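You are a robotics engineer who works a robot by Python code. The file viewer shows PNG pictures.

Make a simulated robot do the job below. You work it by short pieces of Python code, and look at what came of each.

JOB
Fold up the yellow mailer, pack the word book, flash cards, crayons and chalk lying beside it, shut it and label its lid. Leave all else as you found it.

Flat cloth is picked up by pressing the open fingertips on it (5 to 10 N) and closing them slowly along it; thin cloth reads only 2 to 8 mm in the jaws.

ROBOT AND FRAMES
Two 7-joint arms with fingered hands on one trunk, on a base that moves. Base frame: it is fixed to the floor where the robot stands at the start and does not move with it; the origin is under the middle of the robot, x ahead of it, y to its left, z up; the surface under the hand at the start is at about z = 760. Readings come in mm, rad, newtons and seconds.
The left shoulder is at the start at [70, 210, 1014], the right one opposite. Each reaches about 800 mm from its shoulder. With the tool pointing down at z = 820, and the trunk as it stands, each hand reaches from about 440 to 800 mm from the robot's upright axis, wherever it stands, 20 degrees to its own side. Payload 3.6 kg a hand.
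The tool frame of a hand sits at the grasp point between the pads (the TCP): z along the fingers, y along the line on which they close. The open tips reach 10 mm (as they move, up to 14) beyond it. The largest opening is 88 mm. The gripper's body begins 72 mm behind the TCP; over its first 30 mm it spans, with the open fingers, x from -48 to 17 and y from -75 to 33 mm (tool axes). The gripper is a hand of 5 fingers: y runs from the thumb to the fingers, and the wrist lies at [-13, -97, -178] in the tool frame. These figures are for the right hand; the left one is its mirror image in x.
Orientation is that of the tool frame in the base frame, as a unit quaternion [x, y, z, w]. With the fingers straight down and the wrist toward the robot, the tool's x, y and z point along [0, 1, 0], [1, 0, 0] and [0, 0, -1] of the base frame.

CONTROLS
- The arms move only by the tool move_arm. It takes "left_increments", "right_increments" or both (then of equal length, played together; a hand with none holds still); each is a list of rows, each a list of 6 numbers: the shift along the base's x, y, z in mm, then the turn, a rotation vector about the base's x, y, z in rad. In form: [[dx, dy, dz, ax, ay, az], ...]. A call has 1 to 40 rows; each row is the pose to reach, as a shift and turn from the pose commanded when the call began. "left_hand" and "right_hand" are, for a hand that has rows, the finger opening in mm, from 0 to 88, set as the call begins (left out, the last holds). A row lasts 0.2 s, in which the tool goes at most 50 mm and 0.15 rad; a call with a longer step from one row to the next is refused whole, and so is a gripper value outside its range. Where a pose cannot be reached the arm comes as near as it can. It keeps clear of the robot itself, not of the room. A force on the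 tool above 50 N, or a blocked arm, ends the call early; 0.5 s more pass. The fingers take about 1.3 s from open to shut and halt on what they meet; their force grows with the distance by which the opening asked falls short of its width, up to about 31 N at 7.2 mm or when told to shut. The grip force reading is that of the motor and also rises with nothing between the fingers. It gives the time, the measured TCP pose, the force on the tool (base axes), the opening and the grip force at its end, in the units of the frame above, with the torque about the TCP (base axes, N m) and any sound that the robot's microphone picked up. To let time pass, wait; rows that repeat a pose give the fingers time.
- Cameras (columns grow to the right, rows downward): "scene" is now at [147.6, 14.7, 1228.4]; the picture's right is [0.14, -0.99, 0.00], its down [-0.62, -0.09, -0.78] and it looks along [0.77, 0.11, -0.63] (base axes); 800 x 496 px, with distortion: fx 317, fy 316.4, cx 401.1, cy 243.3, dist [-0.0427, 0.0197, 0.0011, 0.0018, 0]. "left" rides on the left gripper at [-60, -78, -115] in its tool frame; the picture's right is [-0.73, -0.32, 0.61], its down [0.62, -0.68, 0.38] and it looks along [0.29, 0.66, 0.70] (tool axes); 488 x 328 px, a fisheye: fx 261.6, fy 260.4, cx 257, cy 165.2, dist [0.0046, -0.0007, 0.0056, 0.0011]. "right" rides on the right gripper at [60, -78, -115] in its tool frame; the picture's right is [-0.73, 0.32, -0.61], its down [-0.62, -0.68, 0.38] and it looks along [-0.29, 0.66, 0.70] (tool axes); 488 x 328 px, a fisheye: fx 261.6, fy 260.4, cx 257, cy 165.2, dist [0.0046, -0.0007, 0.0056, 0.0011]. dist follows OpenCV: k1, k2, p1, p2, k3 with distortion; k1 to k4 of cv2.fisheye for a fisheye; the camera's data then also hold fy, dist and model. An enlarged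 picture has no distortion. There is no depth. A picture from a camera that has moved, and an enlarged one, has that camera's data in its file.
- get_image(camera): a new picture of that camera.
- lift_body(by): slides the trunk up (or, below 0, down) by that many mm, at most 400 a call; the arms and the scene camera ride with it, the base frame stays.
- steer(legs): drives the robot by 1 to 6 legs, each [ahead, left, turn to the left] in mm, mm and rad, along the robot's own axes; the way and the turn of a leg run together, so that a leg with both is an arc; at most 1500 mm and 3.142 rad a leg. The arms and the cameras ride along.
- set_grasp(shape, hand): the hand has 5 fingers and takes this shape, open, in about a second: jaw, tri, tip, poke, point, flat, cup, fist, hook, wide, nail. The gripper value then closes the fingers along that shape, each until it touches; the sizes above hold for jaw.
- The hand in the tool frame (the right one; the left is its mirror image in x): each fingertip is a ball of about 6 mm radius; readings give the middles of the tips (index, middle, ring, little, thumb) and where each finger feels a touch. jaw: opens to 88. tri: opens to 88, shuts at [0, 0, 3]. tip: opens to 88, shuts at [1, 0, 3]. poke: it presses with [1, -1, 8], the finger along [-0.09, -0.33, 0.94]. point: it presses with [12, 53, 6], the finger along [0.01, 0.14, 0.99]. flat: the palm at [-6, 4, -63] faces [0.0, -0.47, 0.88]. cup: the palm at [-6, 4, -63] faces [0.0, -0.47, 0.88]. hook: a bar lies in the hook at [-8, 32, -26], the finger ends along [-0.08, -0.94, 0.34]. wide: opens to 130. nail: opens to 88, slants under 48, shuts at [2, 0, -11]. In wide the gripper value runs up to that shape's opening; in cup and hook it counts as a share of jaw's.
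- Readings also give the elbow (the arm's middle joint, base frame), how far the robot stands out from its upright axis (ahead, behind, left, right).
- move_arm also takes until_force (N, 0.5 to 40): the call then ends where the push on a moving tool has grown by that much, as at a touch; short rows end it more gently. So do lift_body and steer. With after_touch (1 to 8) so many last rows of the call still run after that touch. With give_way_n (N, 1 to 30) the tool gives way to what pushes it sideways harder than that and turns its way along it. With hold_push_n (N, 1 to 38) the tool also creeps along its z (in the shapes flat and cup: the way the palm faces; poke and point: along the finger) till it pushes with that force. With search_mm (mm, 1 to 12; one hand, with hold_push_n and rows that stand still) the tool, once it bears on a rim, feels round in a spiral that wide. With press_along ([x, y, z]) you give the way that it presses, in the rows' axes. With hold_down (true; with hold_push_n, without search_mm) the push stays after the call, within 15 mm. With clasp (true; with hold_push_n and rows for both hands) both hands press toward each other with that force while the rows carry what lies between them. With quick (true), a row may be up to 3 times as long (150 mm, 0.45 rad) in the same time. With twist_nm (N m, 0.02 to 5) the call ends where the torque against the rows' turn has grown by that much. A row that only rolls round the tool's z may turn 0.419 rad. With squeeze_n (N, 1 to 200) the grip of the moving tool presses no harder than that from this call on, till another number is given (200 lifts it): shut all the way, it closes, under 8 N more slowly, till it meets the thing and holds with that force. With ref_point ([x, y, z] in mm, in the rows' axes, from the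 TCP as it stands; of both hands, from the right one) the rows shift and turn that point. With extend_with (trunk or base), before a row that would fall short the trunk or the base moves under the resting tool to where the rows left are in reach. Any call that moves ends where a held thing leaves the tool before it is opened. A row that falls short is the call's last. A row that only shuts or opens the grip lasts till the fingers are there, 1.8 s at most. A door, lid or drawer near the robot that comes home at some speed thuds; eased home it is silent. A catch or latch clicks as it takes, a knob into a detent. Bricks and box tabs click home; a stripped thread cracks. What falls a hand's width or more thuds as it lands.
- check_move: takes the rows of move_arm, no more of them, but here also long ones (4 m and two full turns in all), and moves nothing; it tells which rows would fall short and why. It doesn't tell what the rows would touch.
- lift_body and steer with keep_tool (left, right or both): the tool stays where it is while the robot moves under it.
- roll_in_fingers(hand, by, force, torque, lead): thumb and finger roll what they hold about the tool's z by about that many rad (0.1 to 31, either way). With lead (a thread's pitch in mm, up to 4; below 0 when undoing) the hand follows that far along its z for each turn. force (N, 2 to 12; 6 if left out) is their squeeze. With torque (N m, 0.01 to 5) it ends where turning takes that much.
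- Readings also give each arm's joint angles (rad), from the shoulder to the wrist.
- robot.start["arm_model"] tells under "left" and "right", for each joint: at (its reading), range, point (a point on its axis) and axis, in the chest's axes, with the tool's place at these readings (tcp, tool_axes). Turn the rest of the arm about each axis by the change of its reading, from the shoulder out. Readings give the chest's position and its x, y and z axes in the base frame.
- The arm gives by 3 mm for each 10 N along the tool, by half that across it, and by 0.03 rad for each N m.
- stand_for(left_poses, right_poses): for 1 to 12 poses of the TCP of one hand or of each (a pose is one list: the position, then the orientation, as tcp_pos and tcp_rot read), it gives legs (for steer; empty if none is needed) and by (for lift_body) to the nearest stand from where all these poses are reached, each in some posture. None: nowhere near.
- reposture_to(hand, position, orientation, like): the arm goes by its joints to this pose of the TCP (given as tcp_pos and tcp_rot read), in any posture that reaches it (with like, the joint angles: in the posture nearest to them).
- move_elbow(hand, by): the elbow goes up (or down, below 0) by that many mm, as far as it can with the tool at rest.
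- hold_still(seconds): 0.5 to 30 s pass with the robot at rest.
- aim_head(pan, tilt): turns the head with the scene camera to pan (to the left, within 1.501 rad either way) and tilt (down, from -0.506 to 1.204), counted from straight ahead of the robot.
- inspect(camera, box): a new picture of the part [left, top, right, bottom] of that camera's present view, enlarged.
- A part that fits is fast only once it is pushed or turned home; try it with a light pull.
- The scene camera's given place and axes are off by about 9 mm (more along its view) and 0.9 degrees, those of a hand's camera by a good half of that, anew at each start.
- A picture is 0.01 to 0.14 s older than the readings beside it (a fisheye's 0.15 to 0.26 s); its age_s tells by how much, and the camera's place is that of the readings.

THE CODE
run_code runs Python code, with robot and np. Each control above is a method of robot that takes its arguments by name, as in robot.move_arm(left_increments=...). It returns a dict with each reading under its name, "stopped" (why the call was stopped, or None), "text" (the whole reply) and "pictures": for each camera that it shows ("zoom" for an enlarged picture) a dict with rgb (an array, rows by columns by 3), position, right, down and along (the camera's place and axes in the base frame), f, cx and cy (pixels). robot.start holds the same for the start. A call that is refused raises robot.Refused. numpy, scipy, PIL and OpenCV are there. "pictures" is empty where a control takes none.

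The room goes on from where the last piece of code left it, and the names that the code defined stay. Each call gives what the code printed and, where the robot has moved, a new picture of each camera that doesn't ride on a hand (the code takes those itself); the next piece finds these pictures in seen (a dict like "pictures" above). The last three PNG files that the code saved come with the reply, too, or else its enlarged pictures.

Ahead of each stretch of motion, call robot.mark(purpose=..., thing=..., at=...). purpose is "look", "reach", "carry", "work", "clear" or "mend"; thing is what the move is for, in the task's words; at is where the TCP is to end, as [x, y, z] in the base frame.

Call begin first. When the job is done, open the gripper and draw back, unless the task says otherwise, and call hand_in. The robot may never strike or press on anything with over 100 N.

Request:
begin()

```text
The code runs in /workdir/runs/start0.
clock: 0.0
left_tcp_pos: [392.6, 306.0, 964.0]
left_tcp_rot: [0.707, 0.707, -0.001, -0.001]
left_force: [0.0, 0.0, -1.1]
left_ft_torque: [0.0, -0.02, 0.02]
left_finger_gap: 87.7
left_grip_force: 0.1
left_shape: jaw
left_fingertips: [[-5.1, 49.3, 1.5], [9.2, 49.3, 2.7], [23.2, 49.8, -0.1], [35.9, 48.4, -15.9], [-0.5, -50.3, 1.1]]
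left_joint angles: [0.091, 1.677, 0.387, 2.365, 1.511, -1.388, 0.848]
left_elbow: [89.6, 511.5, 1060.1]
right_tcp_pos: [564.0, -66.5, 985.6]
right_tcp_rot: [0.708, 0.707, -0.002, 0.0]
right_force: [-0.9, -0.2, -1.1]
right_ft_torque: [0.02, 0.03, -0.01]
right_finger_gap: 87.8
right_grip_force: 0.0
right_shape: jaw
right_fingertips: [[4.5, 48.3, 1.8], [-9.0, 50.4, 3.4], [-23.1, 50.1, 0.6], [-35.5, 47.5, -15.9], [0.0, -49.9, 1.2]]
right_joint angles: [1.991, 0.517, -1.642, 1.682, -1.791, 1.412, -1.95]
right_elbow: [329.3, -338.1, 1125.6]
trunk travel left (down, up): [-550.0, 390.0]
robot x, y, heading: [-0.3, 0.0, -0.001]
stands out: [628.0, 267.0, 585.0, 399.0]
chest position: [3.3, 1.1, 1013.7]
chest axes: [[1.0, 0.0, -0.0023], [0.0, 1.0, -0.0009], [0.0023, 0.0009, 1.0]]
head pan, tilt: [0.141, 0.679]
at 0 s; pictures: scene
```

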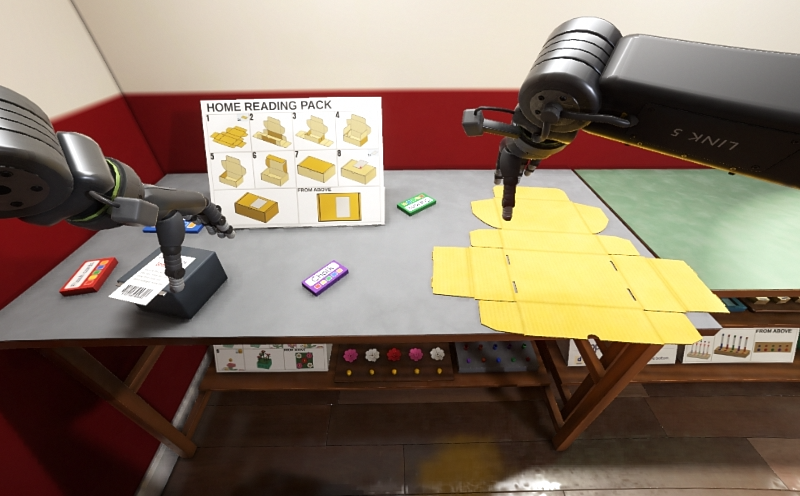

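```python
import numpy as np
from PIL import Image
print(robot.start.keys())
print(robot.start['pictures'].keys())
p=robot.start['pictures']['scene']
print({k:v for k,v in p.items() if k!='rgb'})
r=robot.inspect(camera='scene',box=[195,90,395,230])
z=r['pictures']['zoom']; print(z['rgb'].shape, {k:v for k,v in z.items() if k!='rgb'})
Image.fromarray(z['rgb']).save('a.png')
r=robot.inspect(camera='scene',box=[420,170,740,360])
Image.fromarray(r['pictures']['zoom']['rgb']).save('b.png')
r=robot.inspect(camera='scene',box=[40,180,360,350])
Image.fromarray(r['pictures']['zoom']['rgb']).save('c.png')
print(r['text'])
print(robot.start['arm_model'])
```

```text
dict_keys(['stopped', 'text', 'clock', 'left_tcp_pos', 'left_tcp_rot', 'left_force', 'left_ft_torque', 'left_finger_gap', 'left_grip_force', 'left_shape', 'left_fingertips', 'left_joint angles', 'left_elbow', 'right_tcp_pos', 'right_tcp_rot', 'right_force', 'right_ft_torque', 'right_finger_gap', 'right_grip_force', 'right_shape', 'right_fingertips', 'right_joint angles', 'right_elbow', 'trunk travel left (down, up)', 'robot x, y, heading', 'stands out', 'chest position', 'chest axes', 'head pan, tilt', 'pictures', 'arm_model'])
dict_keys(['scene', 'right', 'left'])
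{'position': array([ 147.6,   14.7, 1228.4]), 'right': array([ 1.415e-01, -9.899e-01,  6.000e-04]), 'down': array([-0.6234, -0.0896, -0.7768]), 'along': array([ 0.769 ,  0.1095, -0.6298]), 'f': 317.0, 'cx': 401.1, 'cy': 243.3, 'fy': 316.4, 'dist': array([-0.0427,  0.0197,  0.0011,  0.0018,  0.    ]), 'model': 'radial', 'age_s': 0.084}
(499, 800, 3) {'position': array([ 147.6,   14.7, 1228.4]), 'right': array([ 1.415e-01, -9.899e-01,  6.000e-04]), 'down': array([-0.6234, -0.0896, -0.7768]), 'along': array([ 0.769 ,  0.1095, -0.6298]), 'f': 1097.1, 'cx': 776.5, 'cy': 545.3, 'age_s': 0.084}
2.42 times; it has an f, cx and cy of its own
{'left': {'at': [0.09023, 1.67656, 0.38799, 2.36544, 1.51128, -1.38771, 0.8491], 'range': [[-1.15192, 2.96706], [-0.40143, 2.56563], [-2.56563, 2.56563], [0.03491, 2.51327], [-2.86234, 2.86234], [-1.41372, 1.41372], [-3.00197, 3.00197]], 'point': [[67.6, 141.4, 0.4], [67.6, 209.3, 0.5], [66.7, 300.8, 10.3], [90.5, 513.2, 46.5], [167.2, 463.8, 81.2], [291.6, 317.7, 130.0], [324.9, 317.8, 86.2]], 'axis': [[0.0, -1.0, -0.0009], [0.9957, -0.0001, 0.0925], [0.0098, -0.9943, -0.1061], [0.4619, 0.0986, -0.8814], [-0.6282, 0.7379, -0.2466], [-0.5975, -0.6606, -0.4545], [-0.6044, -0.0016, 0.7967]], 'slides': [False, False, False, False, False, False, False], 'tcp': [389.1, 305.4, -47.5], 'tool_axes': [[-0.0009, 1.0, 0.0013], [1.0, 0.0009, 0.0032], [0.0032, 0.0013, -1.0]]}, 'right': {'at': [1.99072, 0.51592, -1.64323, 1.6825, -1.79018, 1.4118, -1.95023], 'range': [[-1.15192, 2.96706], [-0.40143, 2.56563], [-2.56563, 2.56563], [0.03491, 2.51327], [-2.86234, 2.86234], [-1.41372, 1.41372], [-3.00197, 3.00197]], 'point': [[67.6, -143.3, 0.2], [67.6, -211.3, 0.1], [140.7, -256.7, 32.9], [325.0, -337.5, 113.3], [385.5, -263.5, 133.0], [462.2, -81.9, 152.0],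 [495.4, -81.8, 108.2]], 'axis': [[0.0, -1.0, -0.0009], [0.4099, 0.0009, -0.9121], [0.7934, -0.4937, 0.3561], [-0.3763, 0.062, 0.9244], [0.3871, 0.917, 0.096], [-0.7397, 0.371, -0.5614], [0.6047, 0.0007, -0.7964]], 'slides': [False, False, False, False, False, False, False], 'tcp': [559.7, -69.1, -25.4], 'tool_axes': [[0.0, 1.0, 0.0009], [1.0, 0.0, 0.0037], [0.0037, 0.0009, -1.0]]}}
at 0 s; pictures: a.png, b.png, c.png
```

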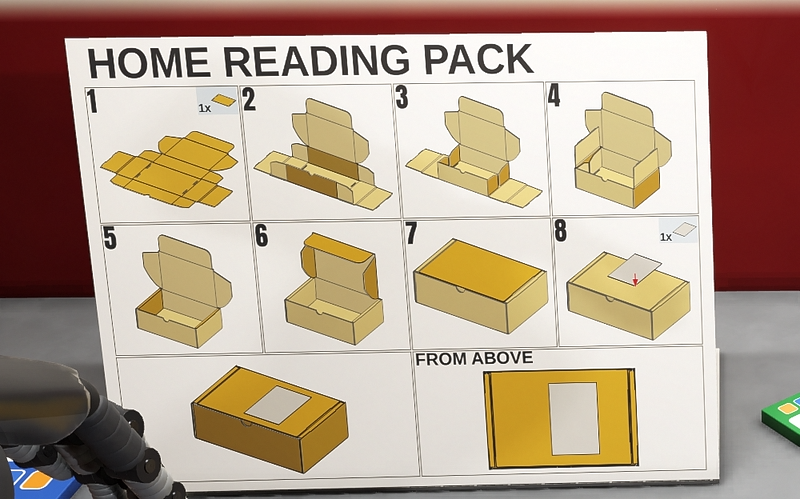

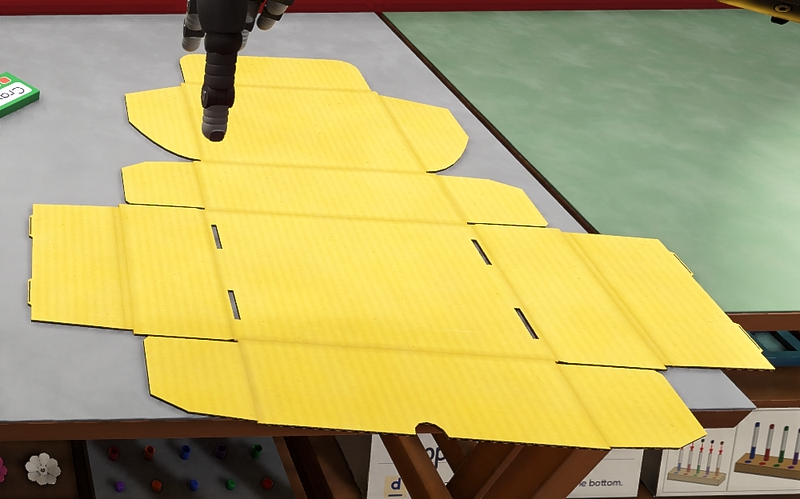

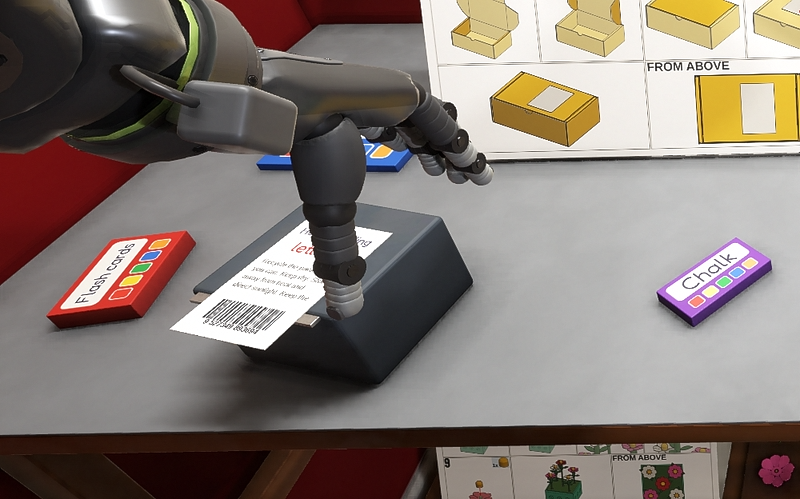

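```python
def zoom(cam,box,name=None):
    r=robot.inspect(camera=cam,box=[int(b) for b in box]); z=r['pictures']['zoom']
    if name: Image.fromarray(z['rgb']).save(name)
    return z
z1=zoom('scene',[203,110,297,152],'a.png')
z2=zoom('scene',[290,108,384,152],'b.png')
z3=zoom('scene',[205,148,299,190],'c.png')
```

```text
at 0 s; pictures: a.png, b.png, c.png
```

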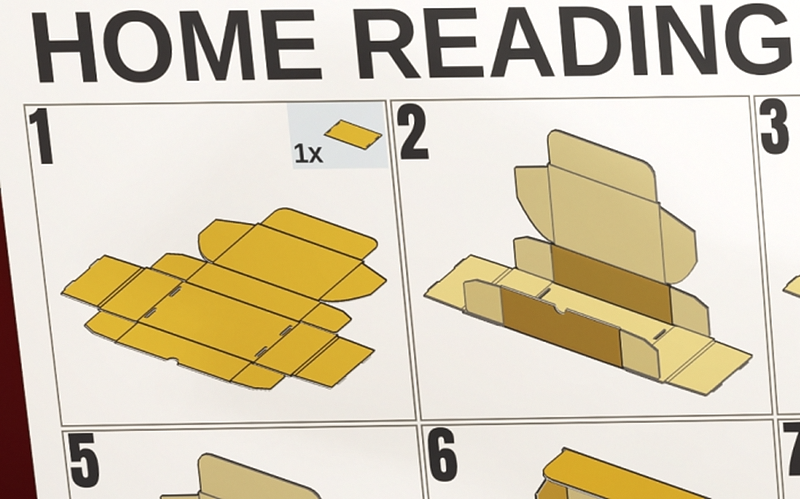

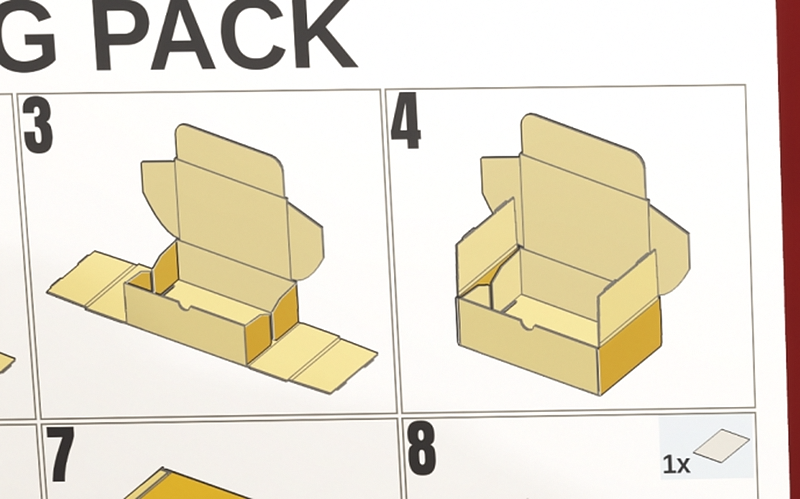

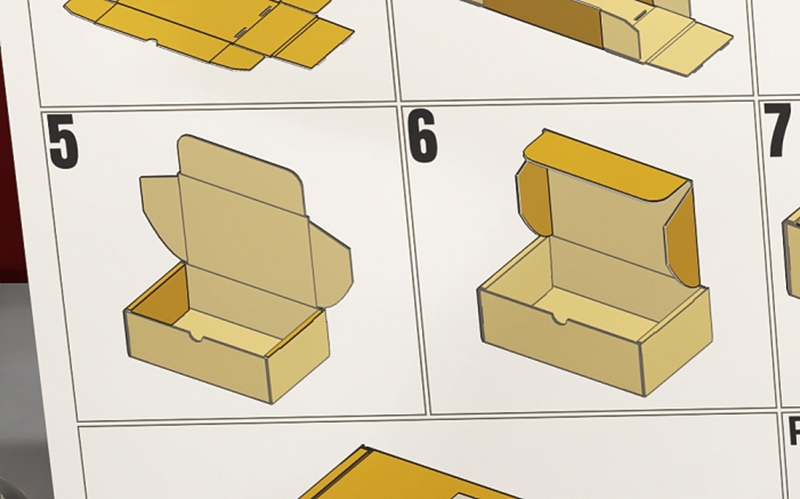

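```python
z1=zoom('scene',[292,146,386,226],'a.png')
for c,n in (('left','b.png'),('right','c.png')):
    r=robot.get_image(camera=c); p=r['pictures'][c]
    Image.fromarray(p['rgb']).resize((976,656),Image.LANCZOS).save(n)
    print({k:v for k,v in p.items() if k!='rgb'})
```

```text
{'position': array([ 316.1,  249.6, 1078.6]), 'right': array([-0.3233, -0.7254, -0.6076]), 'down': array([-0.6819,  0.6239, -0.3819]), 'along': array([ 0.6561,  0.2909, -0.6964]), 'f': 261.6, 'cx': 257.0, 'cy': 165.2, 'fy': 260.4, 'dist': array([ 0.0046, -0.0007,  0.0056,  0.0011]), 'model': 'fisheye', 'age_s': 0.211}
{'position': array([ 487. ,   -6.7, 1100.8]), 'right': array([ 0.3229, -0.725 ,  0.6083]), 'down': array([-0.6809, -0.6245, -0.3827]), 'along': array([ 0.6573, -0.2906, -0.6953]), 'f': 261.6, 'cx': 257.0, 'cy': 165.2, 'fy': 260.4, 'dist': array([ 0.0046, -0.0007,  0.0056,  0.0011]), 'model': 'fisheye', 'age_s': 0.22}
at 0 s; pictures: a.png, b.png, c.png
```

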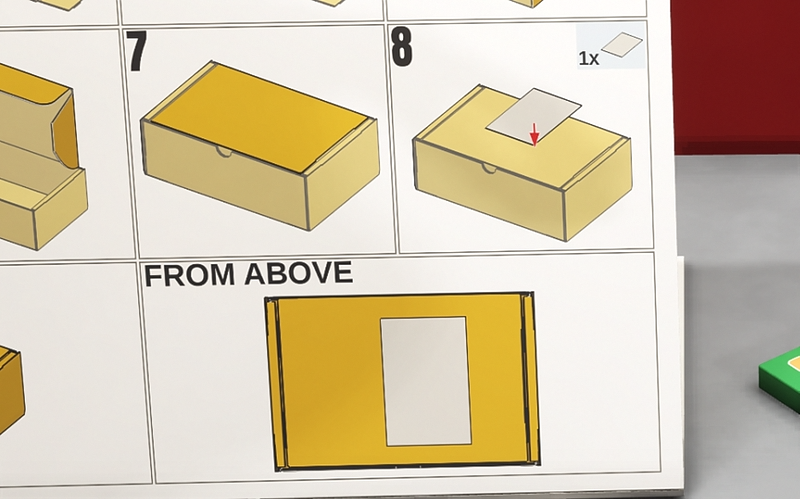

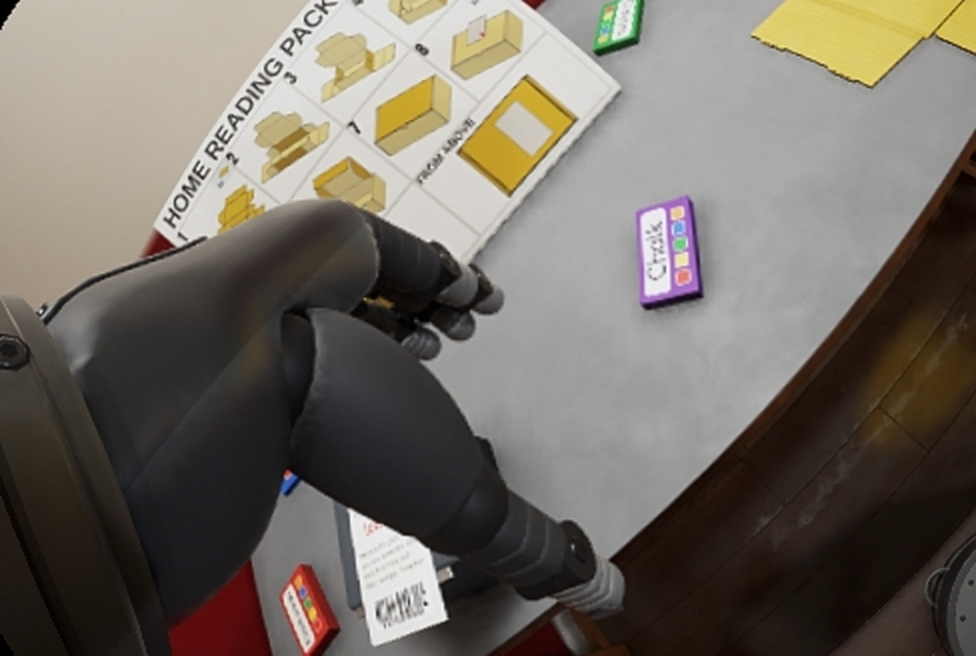

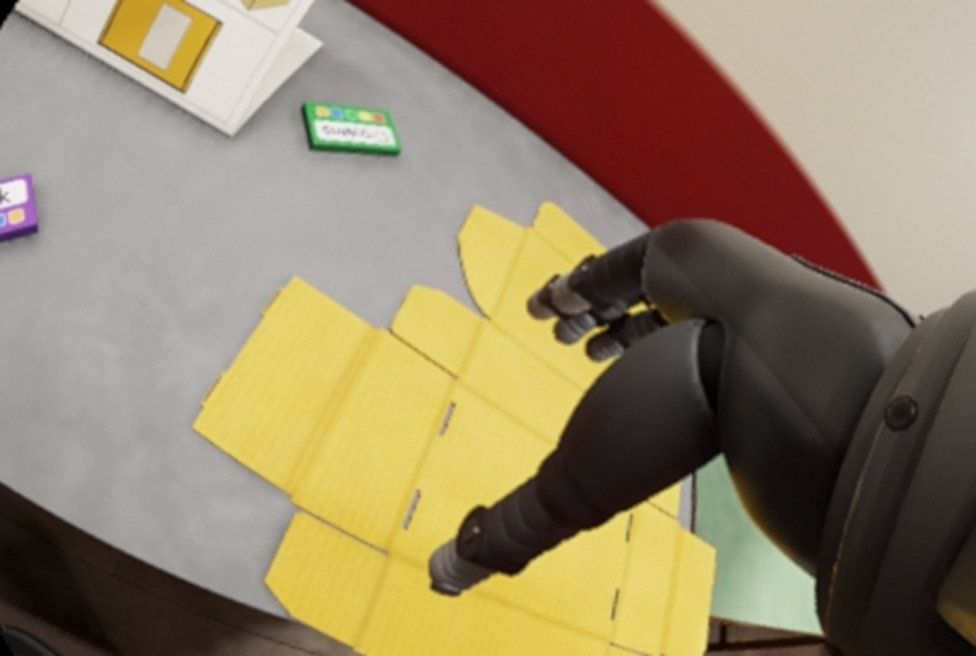

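```python
import cv2, pickle
from scipy.spatial.transform import Rotation as Rot
from PIL import ImageDraw
np.set_printoptions(precision=2,suppress=True,linewidth=160)
def camR(p):
    M=np.array([p['right'],p['down'],p['along']],float)
    U,S,Vt=np.linalg.svd(M); return U@Vt
def proj(p,P):
    P=np.atleast_2d(np.array(P,float)); Q=(P-p['position'])@camR(p).T
    fx=p['f']; fy=p.get('fy',fx); d=p.get('dist',None)
    if d is not None and p.get('model')=='fisheye':
        r=np.hypot(Q[:,0],Q[:,1]); th=np.arctan2(r,Q[:,2])
        td=th*(1+d[0]*th**2+d[1]*th**4+d[2]*th**6+d[3]*th**8)
        x=Q[:,0]/np.maximum(r,1e-9)*td; y=Q[:,1]/np.maximum(r,1e-9)*td
    else:
        zz=np.where(Q[:,2]>1,Q[:,2],np.nan)
        x=Q[:,0]/zz; y=Q[:,1]/zz
        if d is not None:
            r2=x*x+y*y; k=1+d[0]*r2+d[1]*r2**2+d[4]*r2**3
            x,y=x*k+2*d[2]*x*y+d[3]*(r2+2*x*x), y*k+d[2]*(r2+2*y*y)+2*d[3]*x*y
    return np.c_[fx*x+p['cx'],fy*y+p['cy']]
def ray(p,uv):
    uv=np.atleast_2d(np.array(uv,float)); fx=p['f']; fy=p.get('fy',fx); d=p.get('dist',None)
    x=(uv[:,0]-p['cx'])/fx; y=(uv[:,1]-p['cy'])/fy
    if d is not None and p.get('model')=='fisheye':
        td=np.hypot(x,y); th=td.copy()
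        for i in range(20): th=td/(1+d[0]*th**2+d[1]*th**4+d[2]*th**6+d[3]*th**8)
        s=np.sin(th)/np.maximum(td,1e-9); Q=np.c_[x*s,y*s,np.cos(th)]
    else:
        if d is not None:
            x0,y0=x.copy(),y.copy()
            for i in range(20):
                r2=x*x+y*y; k=1+d[0]*r2+d[1]*r2**2+d[4]*r2**3
                x,y=(x0-2*d[2]*x*y-d[3]*(r2+2*x*x))/k,(y0-d[2]*(r2+2*y*y)-2*d[3]*x*y)/k
        Q=np.c_[x,y,np.ones_like(x)]
    D=Q@camR(p); return D/np.linalg.norm(D,axis=1)[:,None]
def onz(p,uv,z):
    D=ray(p,uv); t=(z-p['position'][2])/D[:,2]; return p['position']+D*t[:,None]
def tri(ps,uvs):
    A=np.zeros((3,3)); b=np.zeros(3)
    for p,uv in zip(ps,uvs):
        d=ray(p,uv)[0]; M=np.eye(3)-np.outer(d,d); A+=M; b+=M@p['position']
    X=np.linalg.solve(A,b)
    return X,[float(np.linalg.norm(np.cross(X-p['position'],ray(p,uv)[0]))) for p,uv in zip(ps,uvs)]
def topview(p,x0,x1,y0,y1,z,s=1.5,name=None,grid=50):
    xs=np.arange(x1,x0,-1/s); ys=np.arange(y1,y0,-1/s)
    X,Y=np.meshgrid(xs,ys,indexing='ij')
    uv=proj(p,np.c_[X.ravel(),Y.ravel(),np.full(X.size,z)]); uv=np.nan_to_num(uv,nan=-10)
    im=cv2.remap(p['rgb'],uv[:,0].reshape(X.shape).astype('f4'),uv[:,1].reshape(X.shape).astype('f4'),cv2.INTER_CUBIC)
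    I=Image.fromarray(im); d=ImageDraw.Draw(I)
    if grid:
        for x in range(int(np.ceil(x0/grid))*grid,int(x1),grid):
            d.text((0,(x1-x)*s),str(x),fill=(0,0,255))
            for y in range(int(np.ceil(y0/grid))*grid,int(y1),grid):
                u,v=(y1-y)*s,(x1-x)*s
                d.line([u-3,v,u+3,v],fill=(0,0,255)); d.line([u,v-3,u,v+3],fill=(0,0,255))
        for y in range(int(np.ceil(y0/grid))*grid,int(y1),grid): d.text(((y1-y)*s,0),str(y),fill=(0,0,255))
    if name: I.save(name)
    return I
S0=robot.get_image(camera='scene')['pictures']['scene']
R0=robot.get_image(camera='right')['pictures']['right']
L0=robot.get_image(camera='left')['pictures']['left']
Zb=zoom('scene',[420,170,740,360])
topview(S0,300,1100,-600,850,760,0.8,'a.png',100)
topview(Zb,330,950,-560,80,762,1.7,'b.png')
topview(R0,330,950,-560,80,762,1.7,'c.png')
```

```text
at 0 s; pictures: a.png, b.png, c.png
```

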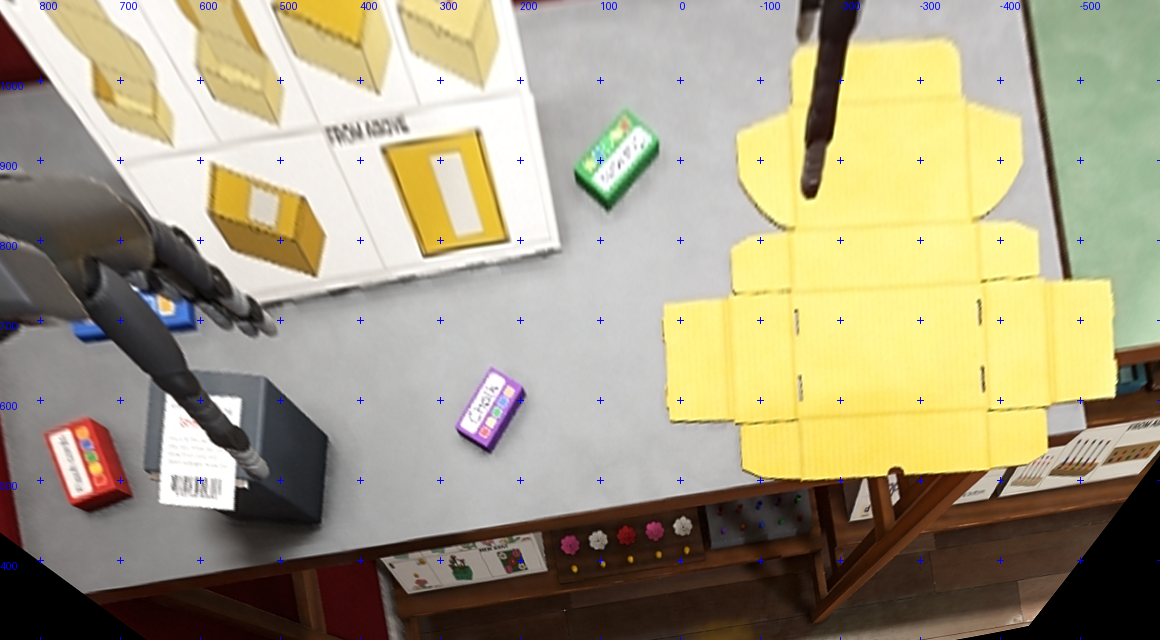

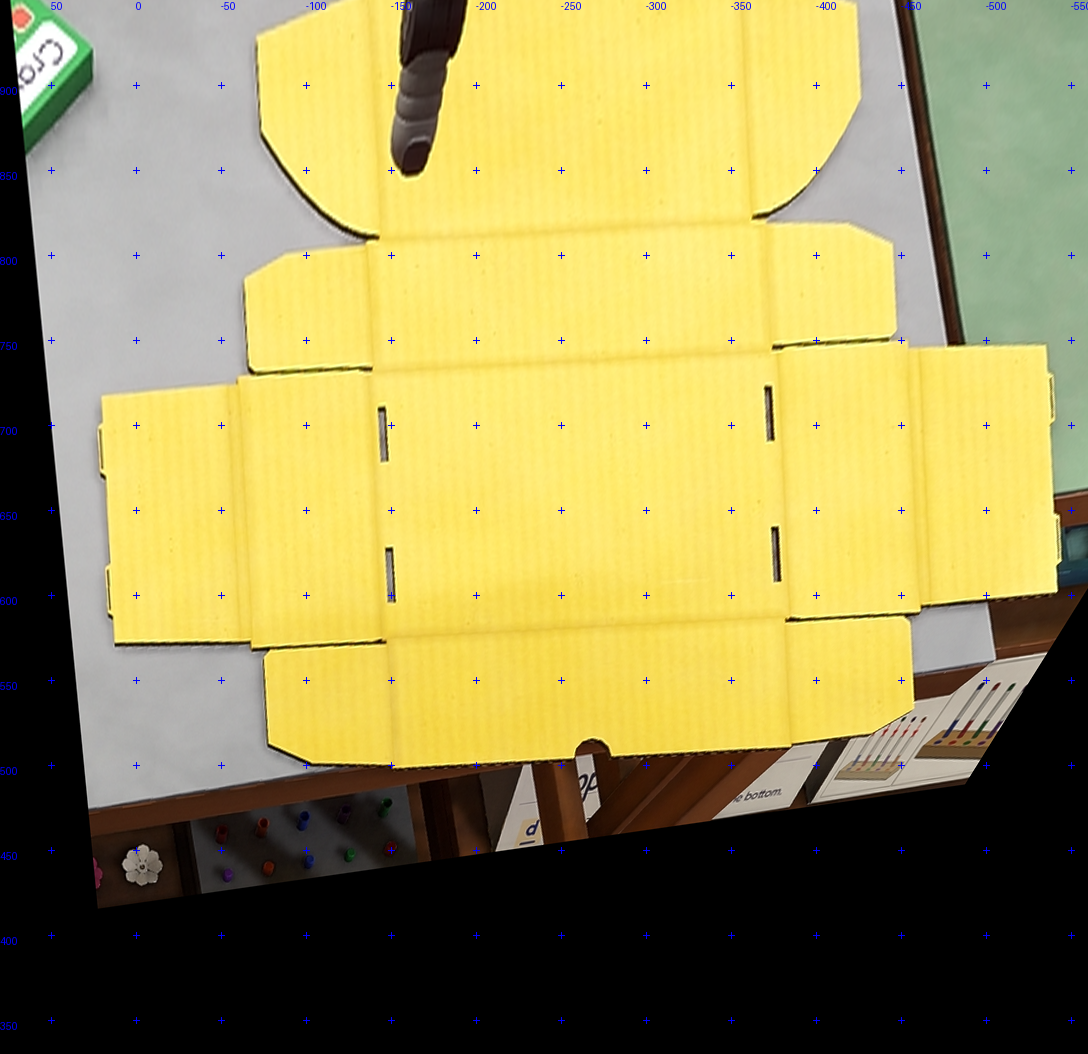

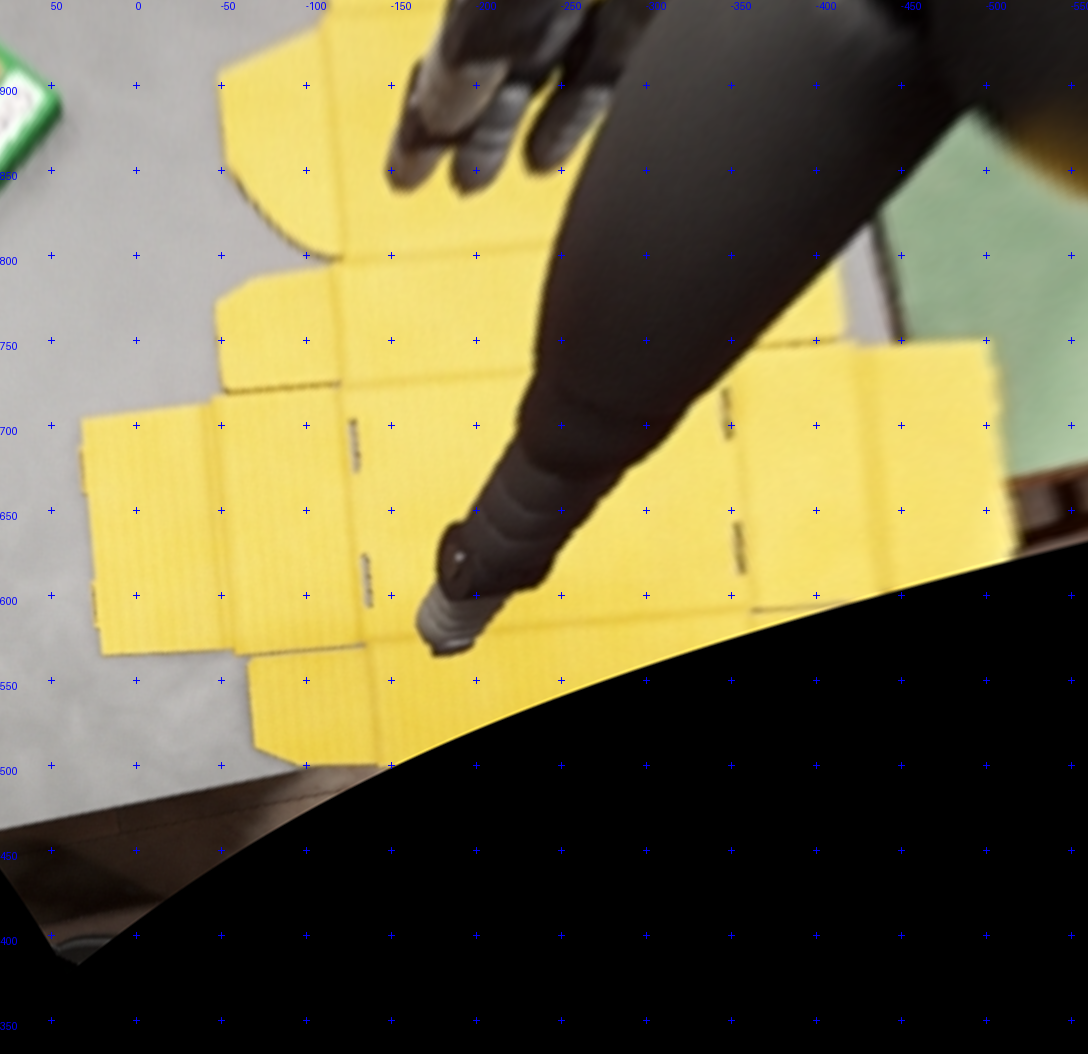

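```python
Z1=zoom('scene',[425,225,545,305],'a.png')
Z2=zoom('scene',[610,240,740,325],'b.png')
Z3=zoom('scene',[470,285,710,365],'c.png')
```

```text
at 0 s; pictures: a.png, b.png, c.png
```

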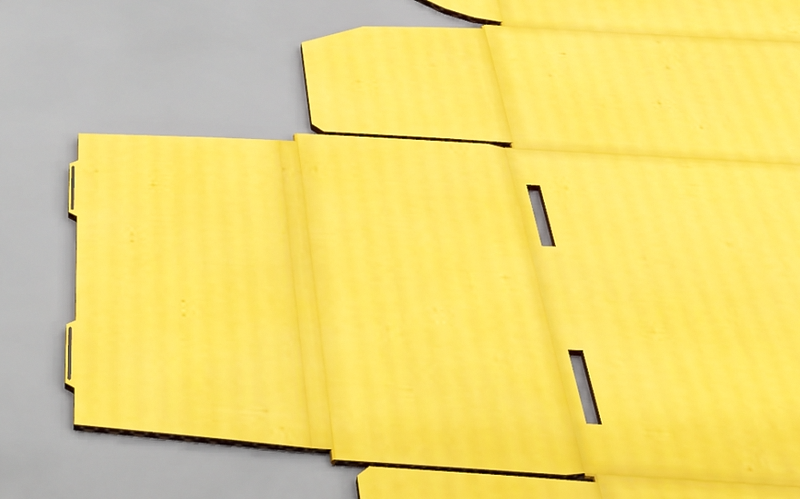

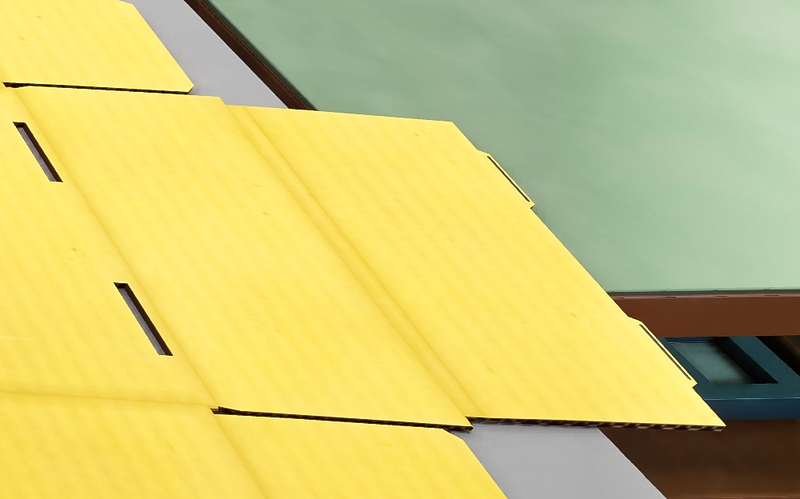

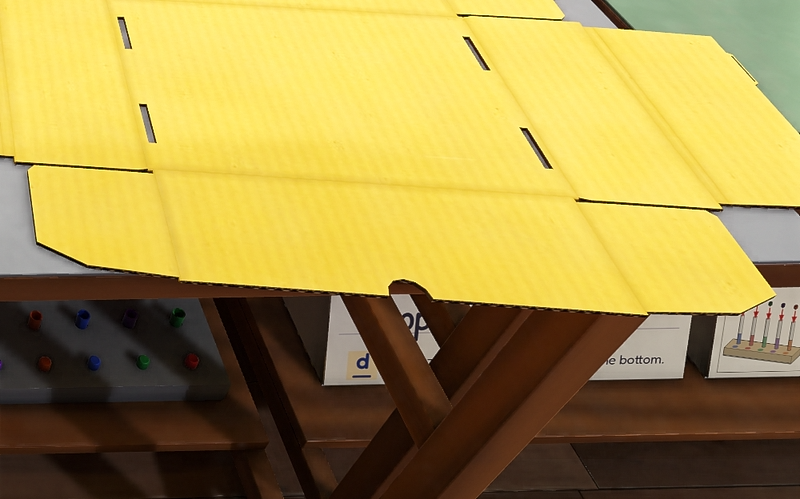

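```python
Z4=zoom('scene',[460,165,620,265],'a.png')
ZR1=zoom('right',[80,110,260,300],'b.png')
ZL1=zoom('left',[360,0,488,85],'c.png')
```

```text
at 0 s; pictures: a.png, b.png, c.png
```

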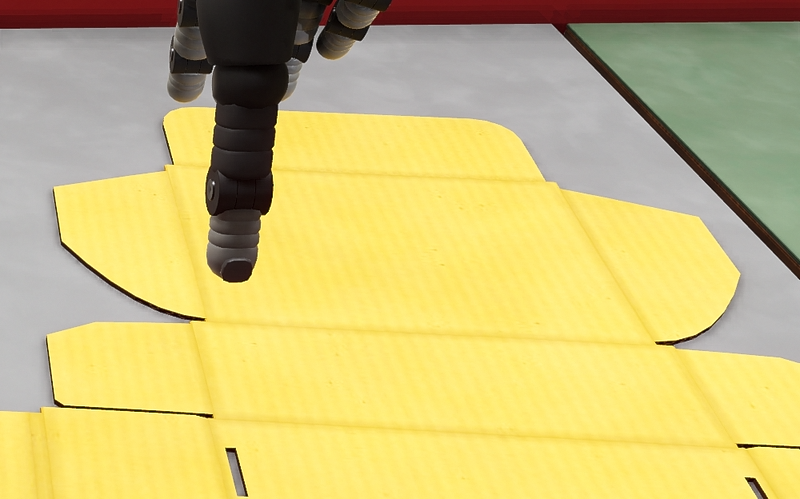

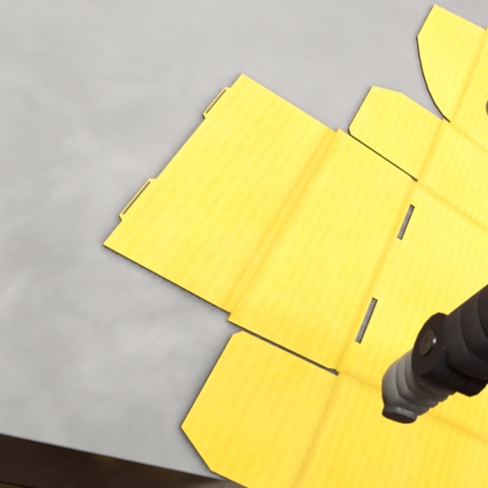

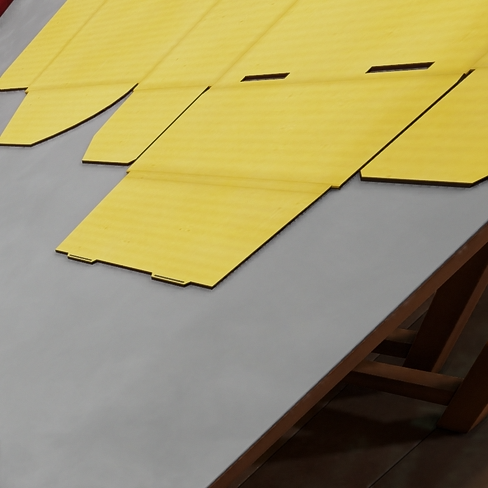

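```python
def sheet(ims,name,cols=2,grid=None):
    ims=[Image.fromarray(i) if isinstance(i,np.ndarray) else i for i in ims]
    w=max(i.width for i in ims); h=max(i.height for i in ims); rows=(len(ims)+cols-1)//cols
    S=Image.new('RGB',(w*cols,h*rows))
    for k,i in enumerate(ims): S.paste(i,((k%cols)*w,(k//cols)*h))
    S.save(name)
def look(cam,P,half,name=None):
    p=robot.get_image(camera=cam)['pictures'][cam]
    u,v=proj(p,P)[0]; H,W=p['rgb'].shape[:2]
    hw,hh=(half,half*0.62) if cam=='scene' else (half,half)
    u=np.clip(u,hw,W-hw); v=np.clip(v,hh,H-hh)
    return zoom(cam,[u-hw,v-hh,u+hw,v+hh],name)
A1=look('scene',[590,230,770],60,'a.png')
A2=look('left',[590,230,770],45,'b.png')
A3=look('right',[590,230,770],45,'c.png')
for a in (A1,A2,A3): print({k:v for k,v in a.items() if k!='rgb'},a['rgb'].shape)
```

```text
{'position': array([ 147.6,   14.7, 1228.4]), 'right': array([ 0.14, -0.99,  0.  ]), 'down': array([-0.62, -0.09, -0.78]), 'along': array([ 0.77,  0.11, -0.63]), 'f': 2087.6, 'cx': 886.1, 'cy': 55.4, 'age_s': 0.084} (499, 800, 3)
{'position': array([ 316.1,  249.6, 1078.6]), 'right': array([-0.32, -0.73, -0.61]), 'down': array([-0.68,  0.62, -0.38]), 'along': array([ 0.66,  0.29, -0.7 ]), 'f': 1211.4, 'cx': -130.1, 'cy': 521.1, 'age_s': 0.211} (488, 488, 3)
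{'position': array([ 487. ,   -6.7, 1100.8]), 'right': array([ 0.32, -0.72,  0.61]), 'down': array([-0.68, -0.62, -0.38]), 'along': array([ 0.66, -0.29, -0.7 ]), 'f': 549.7, 'cx': 895.8, 'cy': 470.5, 'age_s': 0.22} (488, 488, 3)
at 0 s; pictures: a.png, b.png, c.png
```

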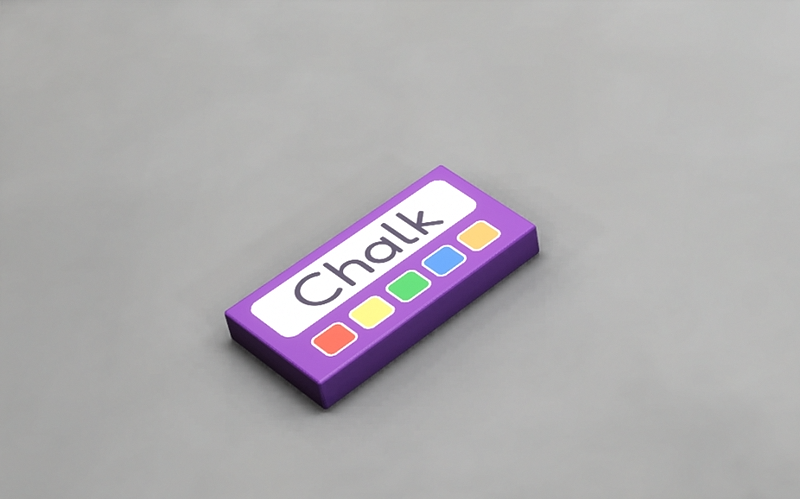

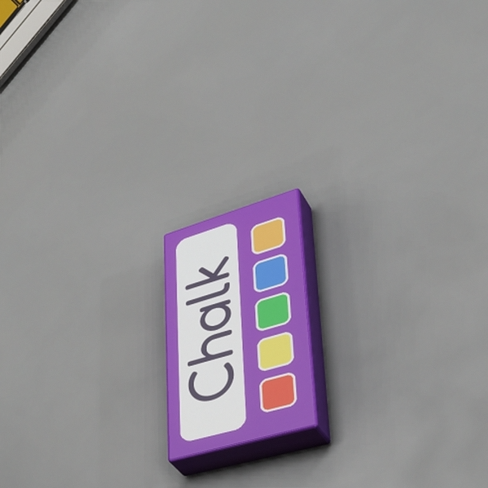

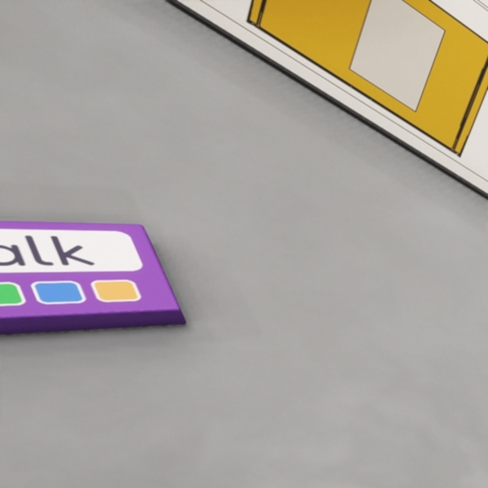

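```python
B1=look('scene',[840,170,790],75,'a.png')
B2=look('left',[840,170,790],60,'b.png')
B3=look('right',[840,170,790],80,'c.png')
```

```text
at 0 s; pictures: a.png, b.png, c.png
```

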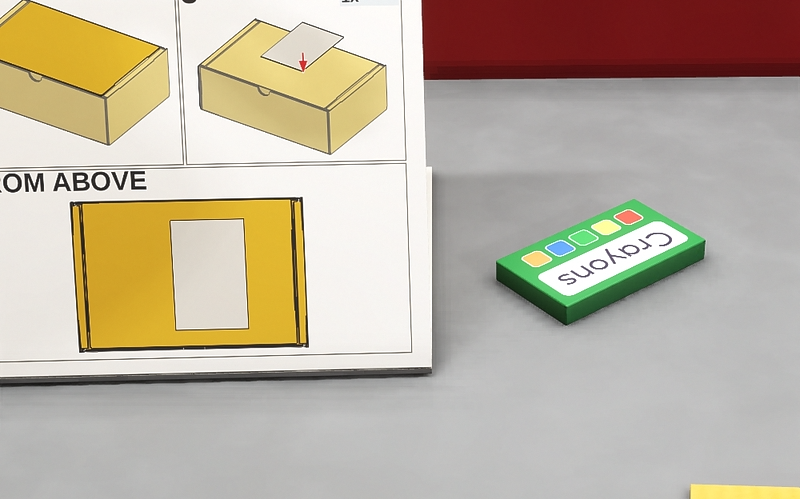

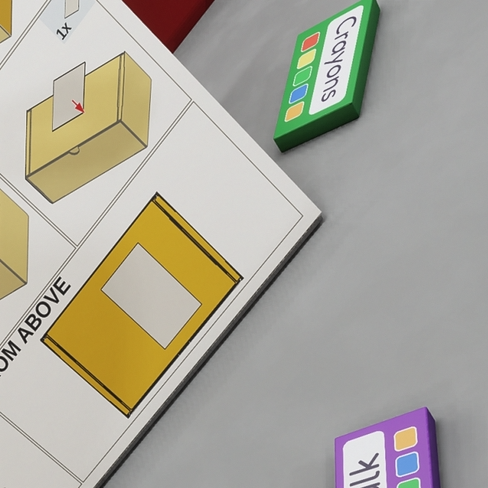

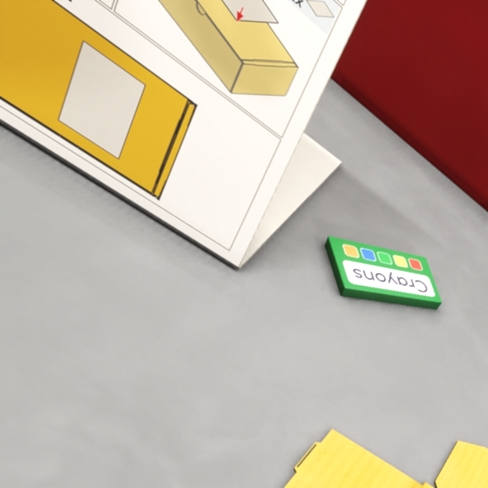

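```python
st=robot.start
def T_of(r,h): return np.array(r[h+'_tcp_pos'],float), Rot.from_quat(r[h+'_tcp_rot']).as_matrix()
def tips(r,h):
    p,R=T_of(r,h); return p+np.array(r[h+'_fingertips'])@R.T
def mark(p,P,rad=None,col=(255,0,0),im=None):
    I=Image.fromarray(p['rgb']) if im is None else im; d=ImageDraw.Draw(I); P=np.atleast_2d(P)
    for X,(u,v) in zip(P,proj(p,P)):
        if not np.isfinite(u): continue
        rr=3 if rad is None else rad*p['f']/((X-p['position'])@p['along'])
        d.ellipse([u-rr,v-rr,u+rr,v+rr],outline=col)
    return I
F1=look('scene',tips(st,'right').mean(0)+[-20,0,0],50)
F2=look('scene',tips(st,'left').mean(0)+[-20,0,0],80)
F3=look('right',tips(st,'right')[:4].mean(0),50)
F4=look('right',tips(st,'right')[4],50)
F5=look('left',tips(st,'left')[:4].mean(0),50)
F6=look('left',tips(st,'left')[4],50)
sheet([mark(F1,tips(st,'right'),6),mark(F2,tips(st,'left'),6)],'a.png',1)
sheet([mark(F3,tips(st,'right'),6),mark(F4,tips(st,'right'),6),mark(F5,tips(st,'left'),6),mark(F6,tips(st,'left'),6)],'b.png',2)
ZR2=zoom('right',[270,230,370,328],'c.png')
```

```text
at 0 s; pictures: a.png, b.png, c.png
```

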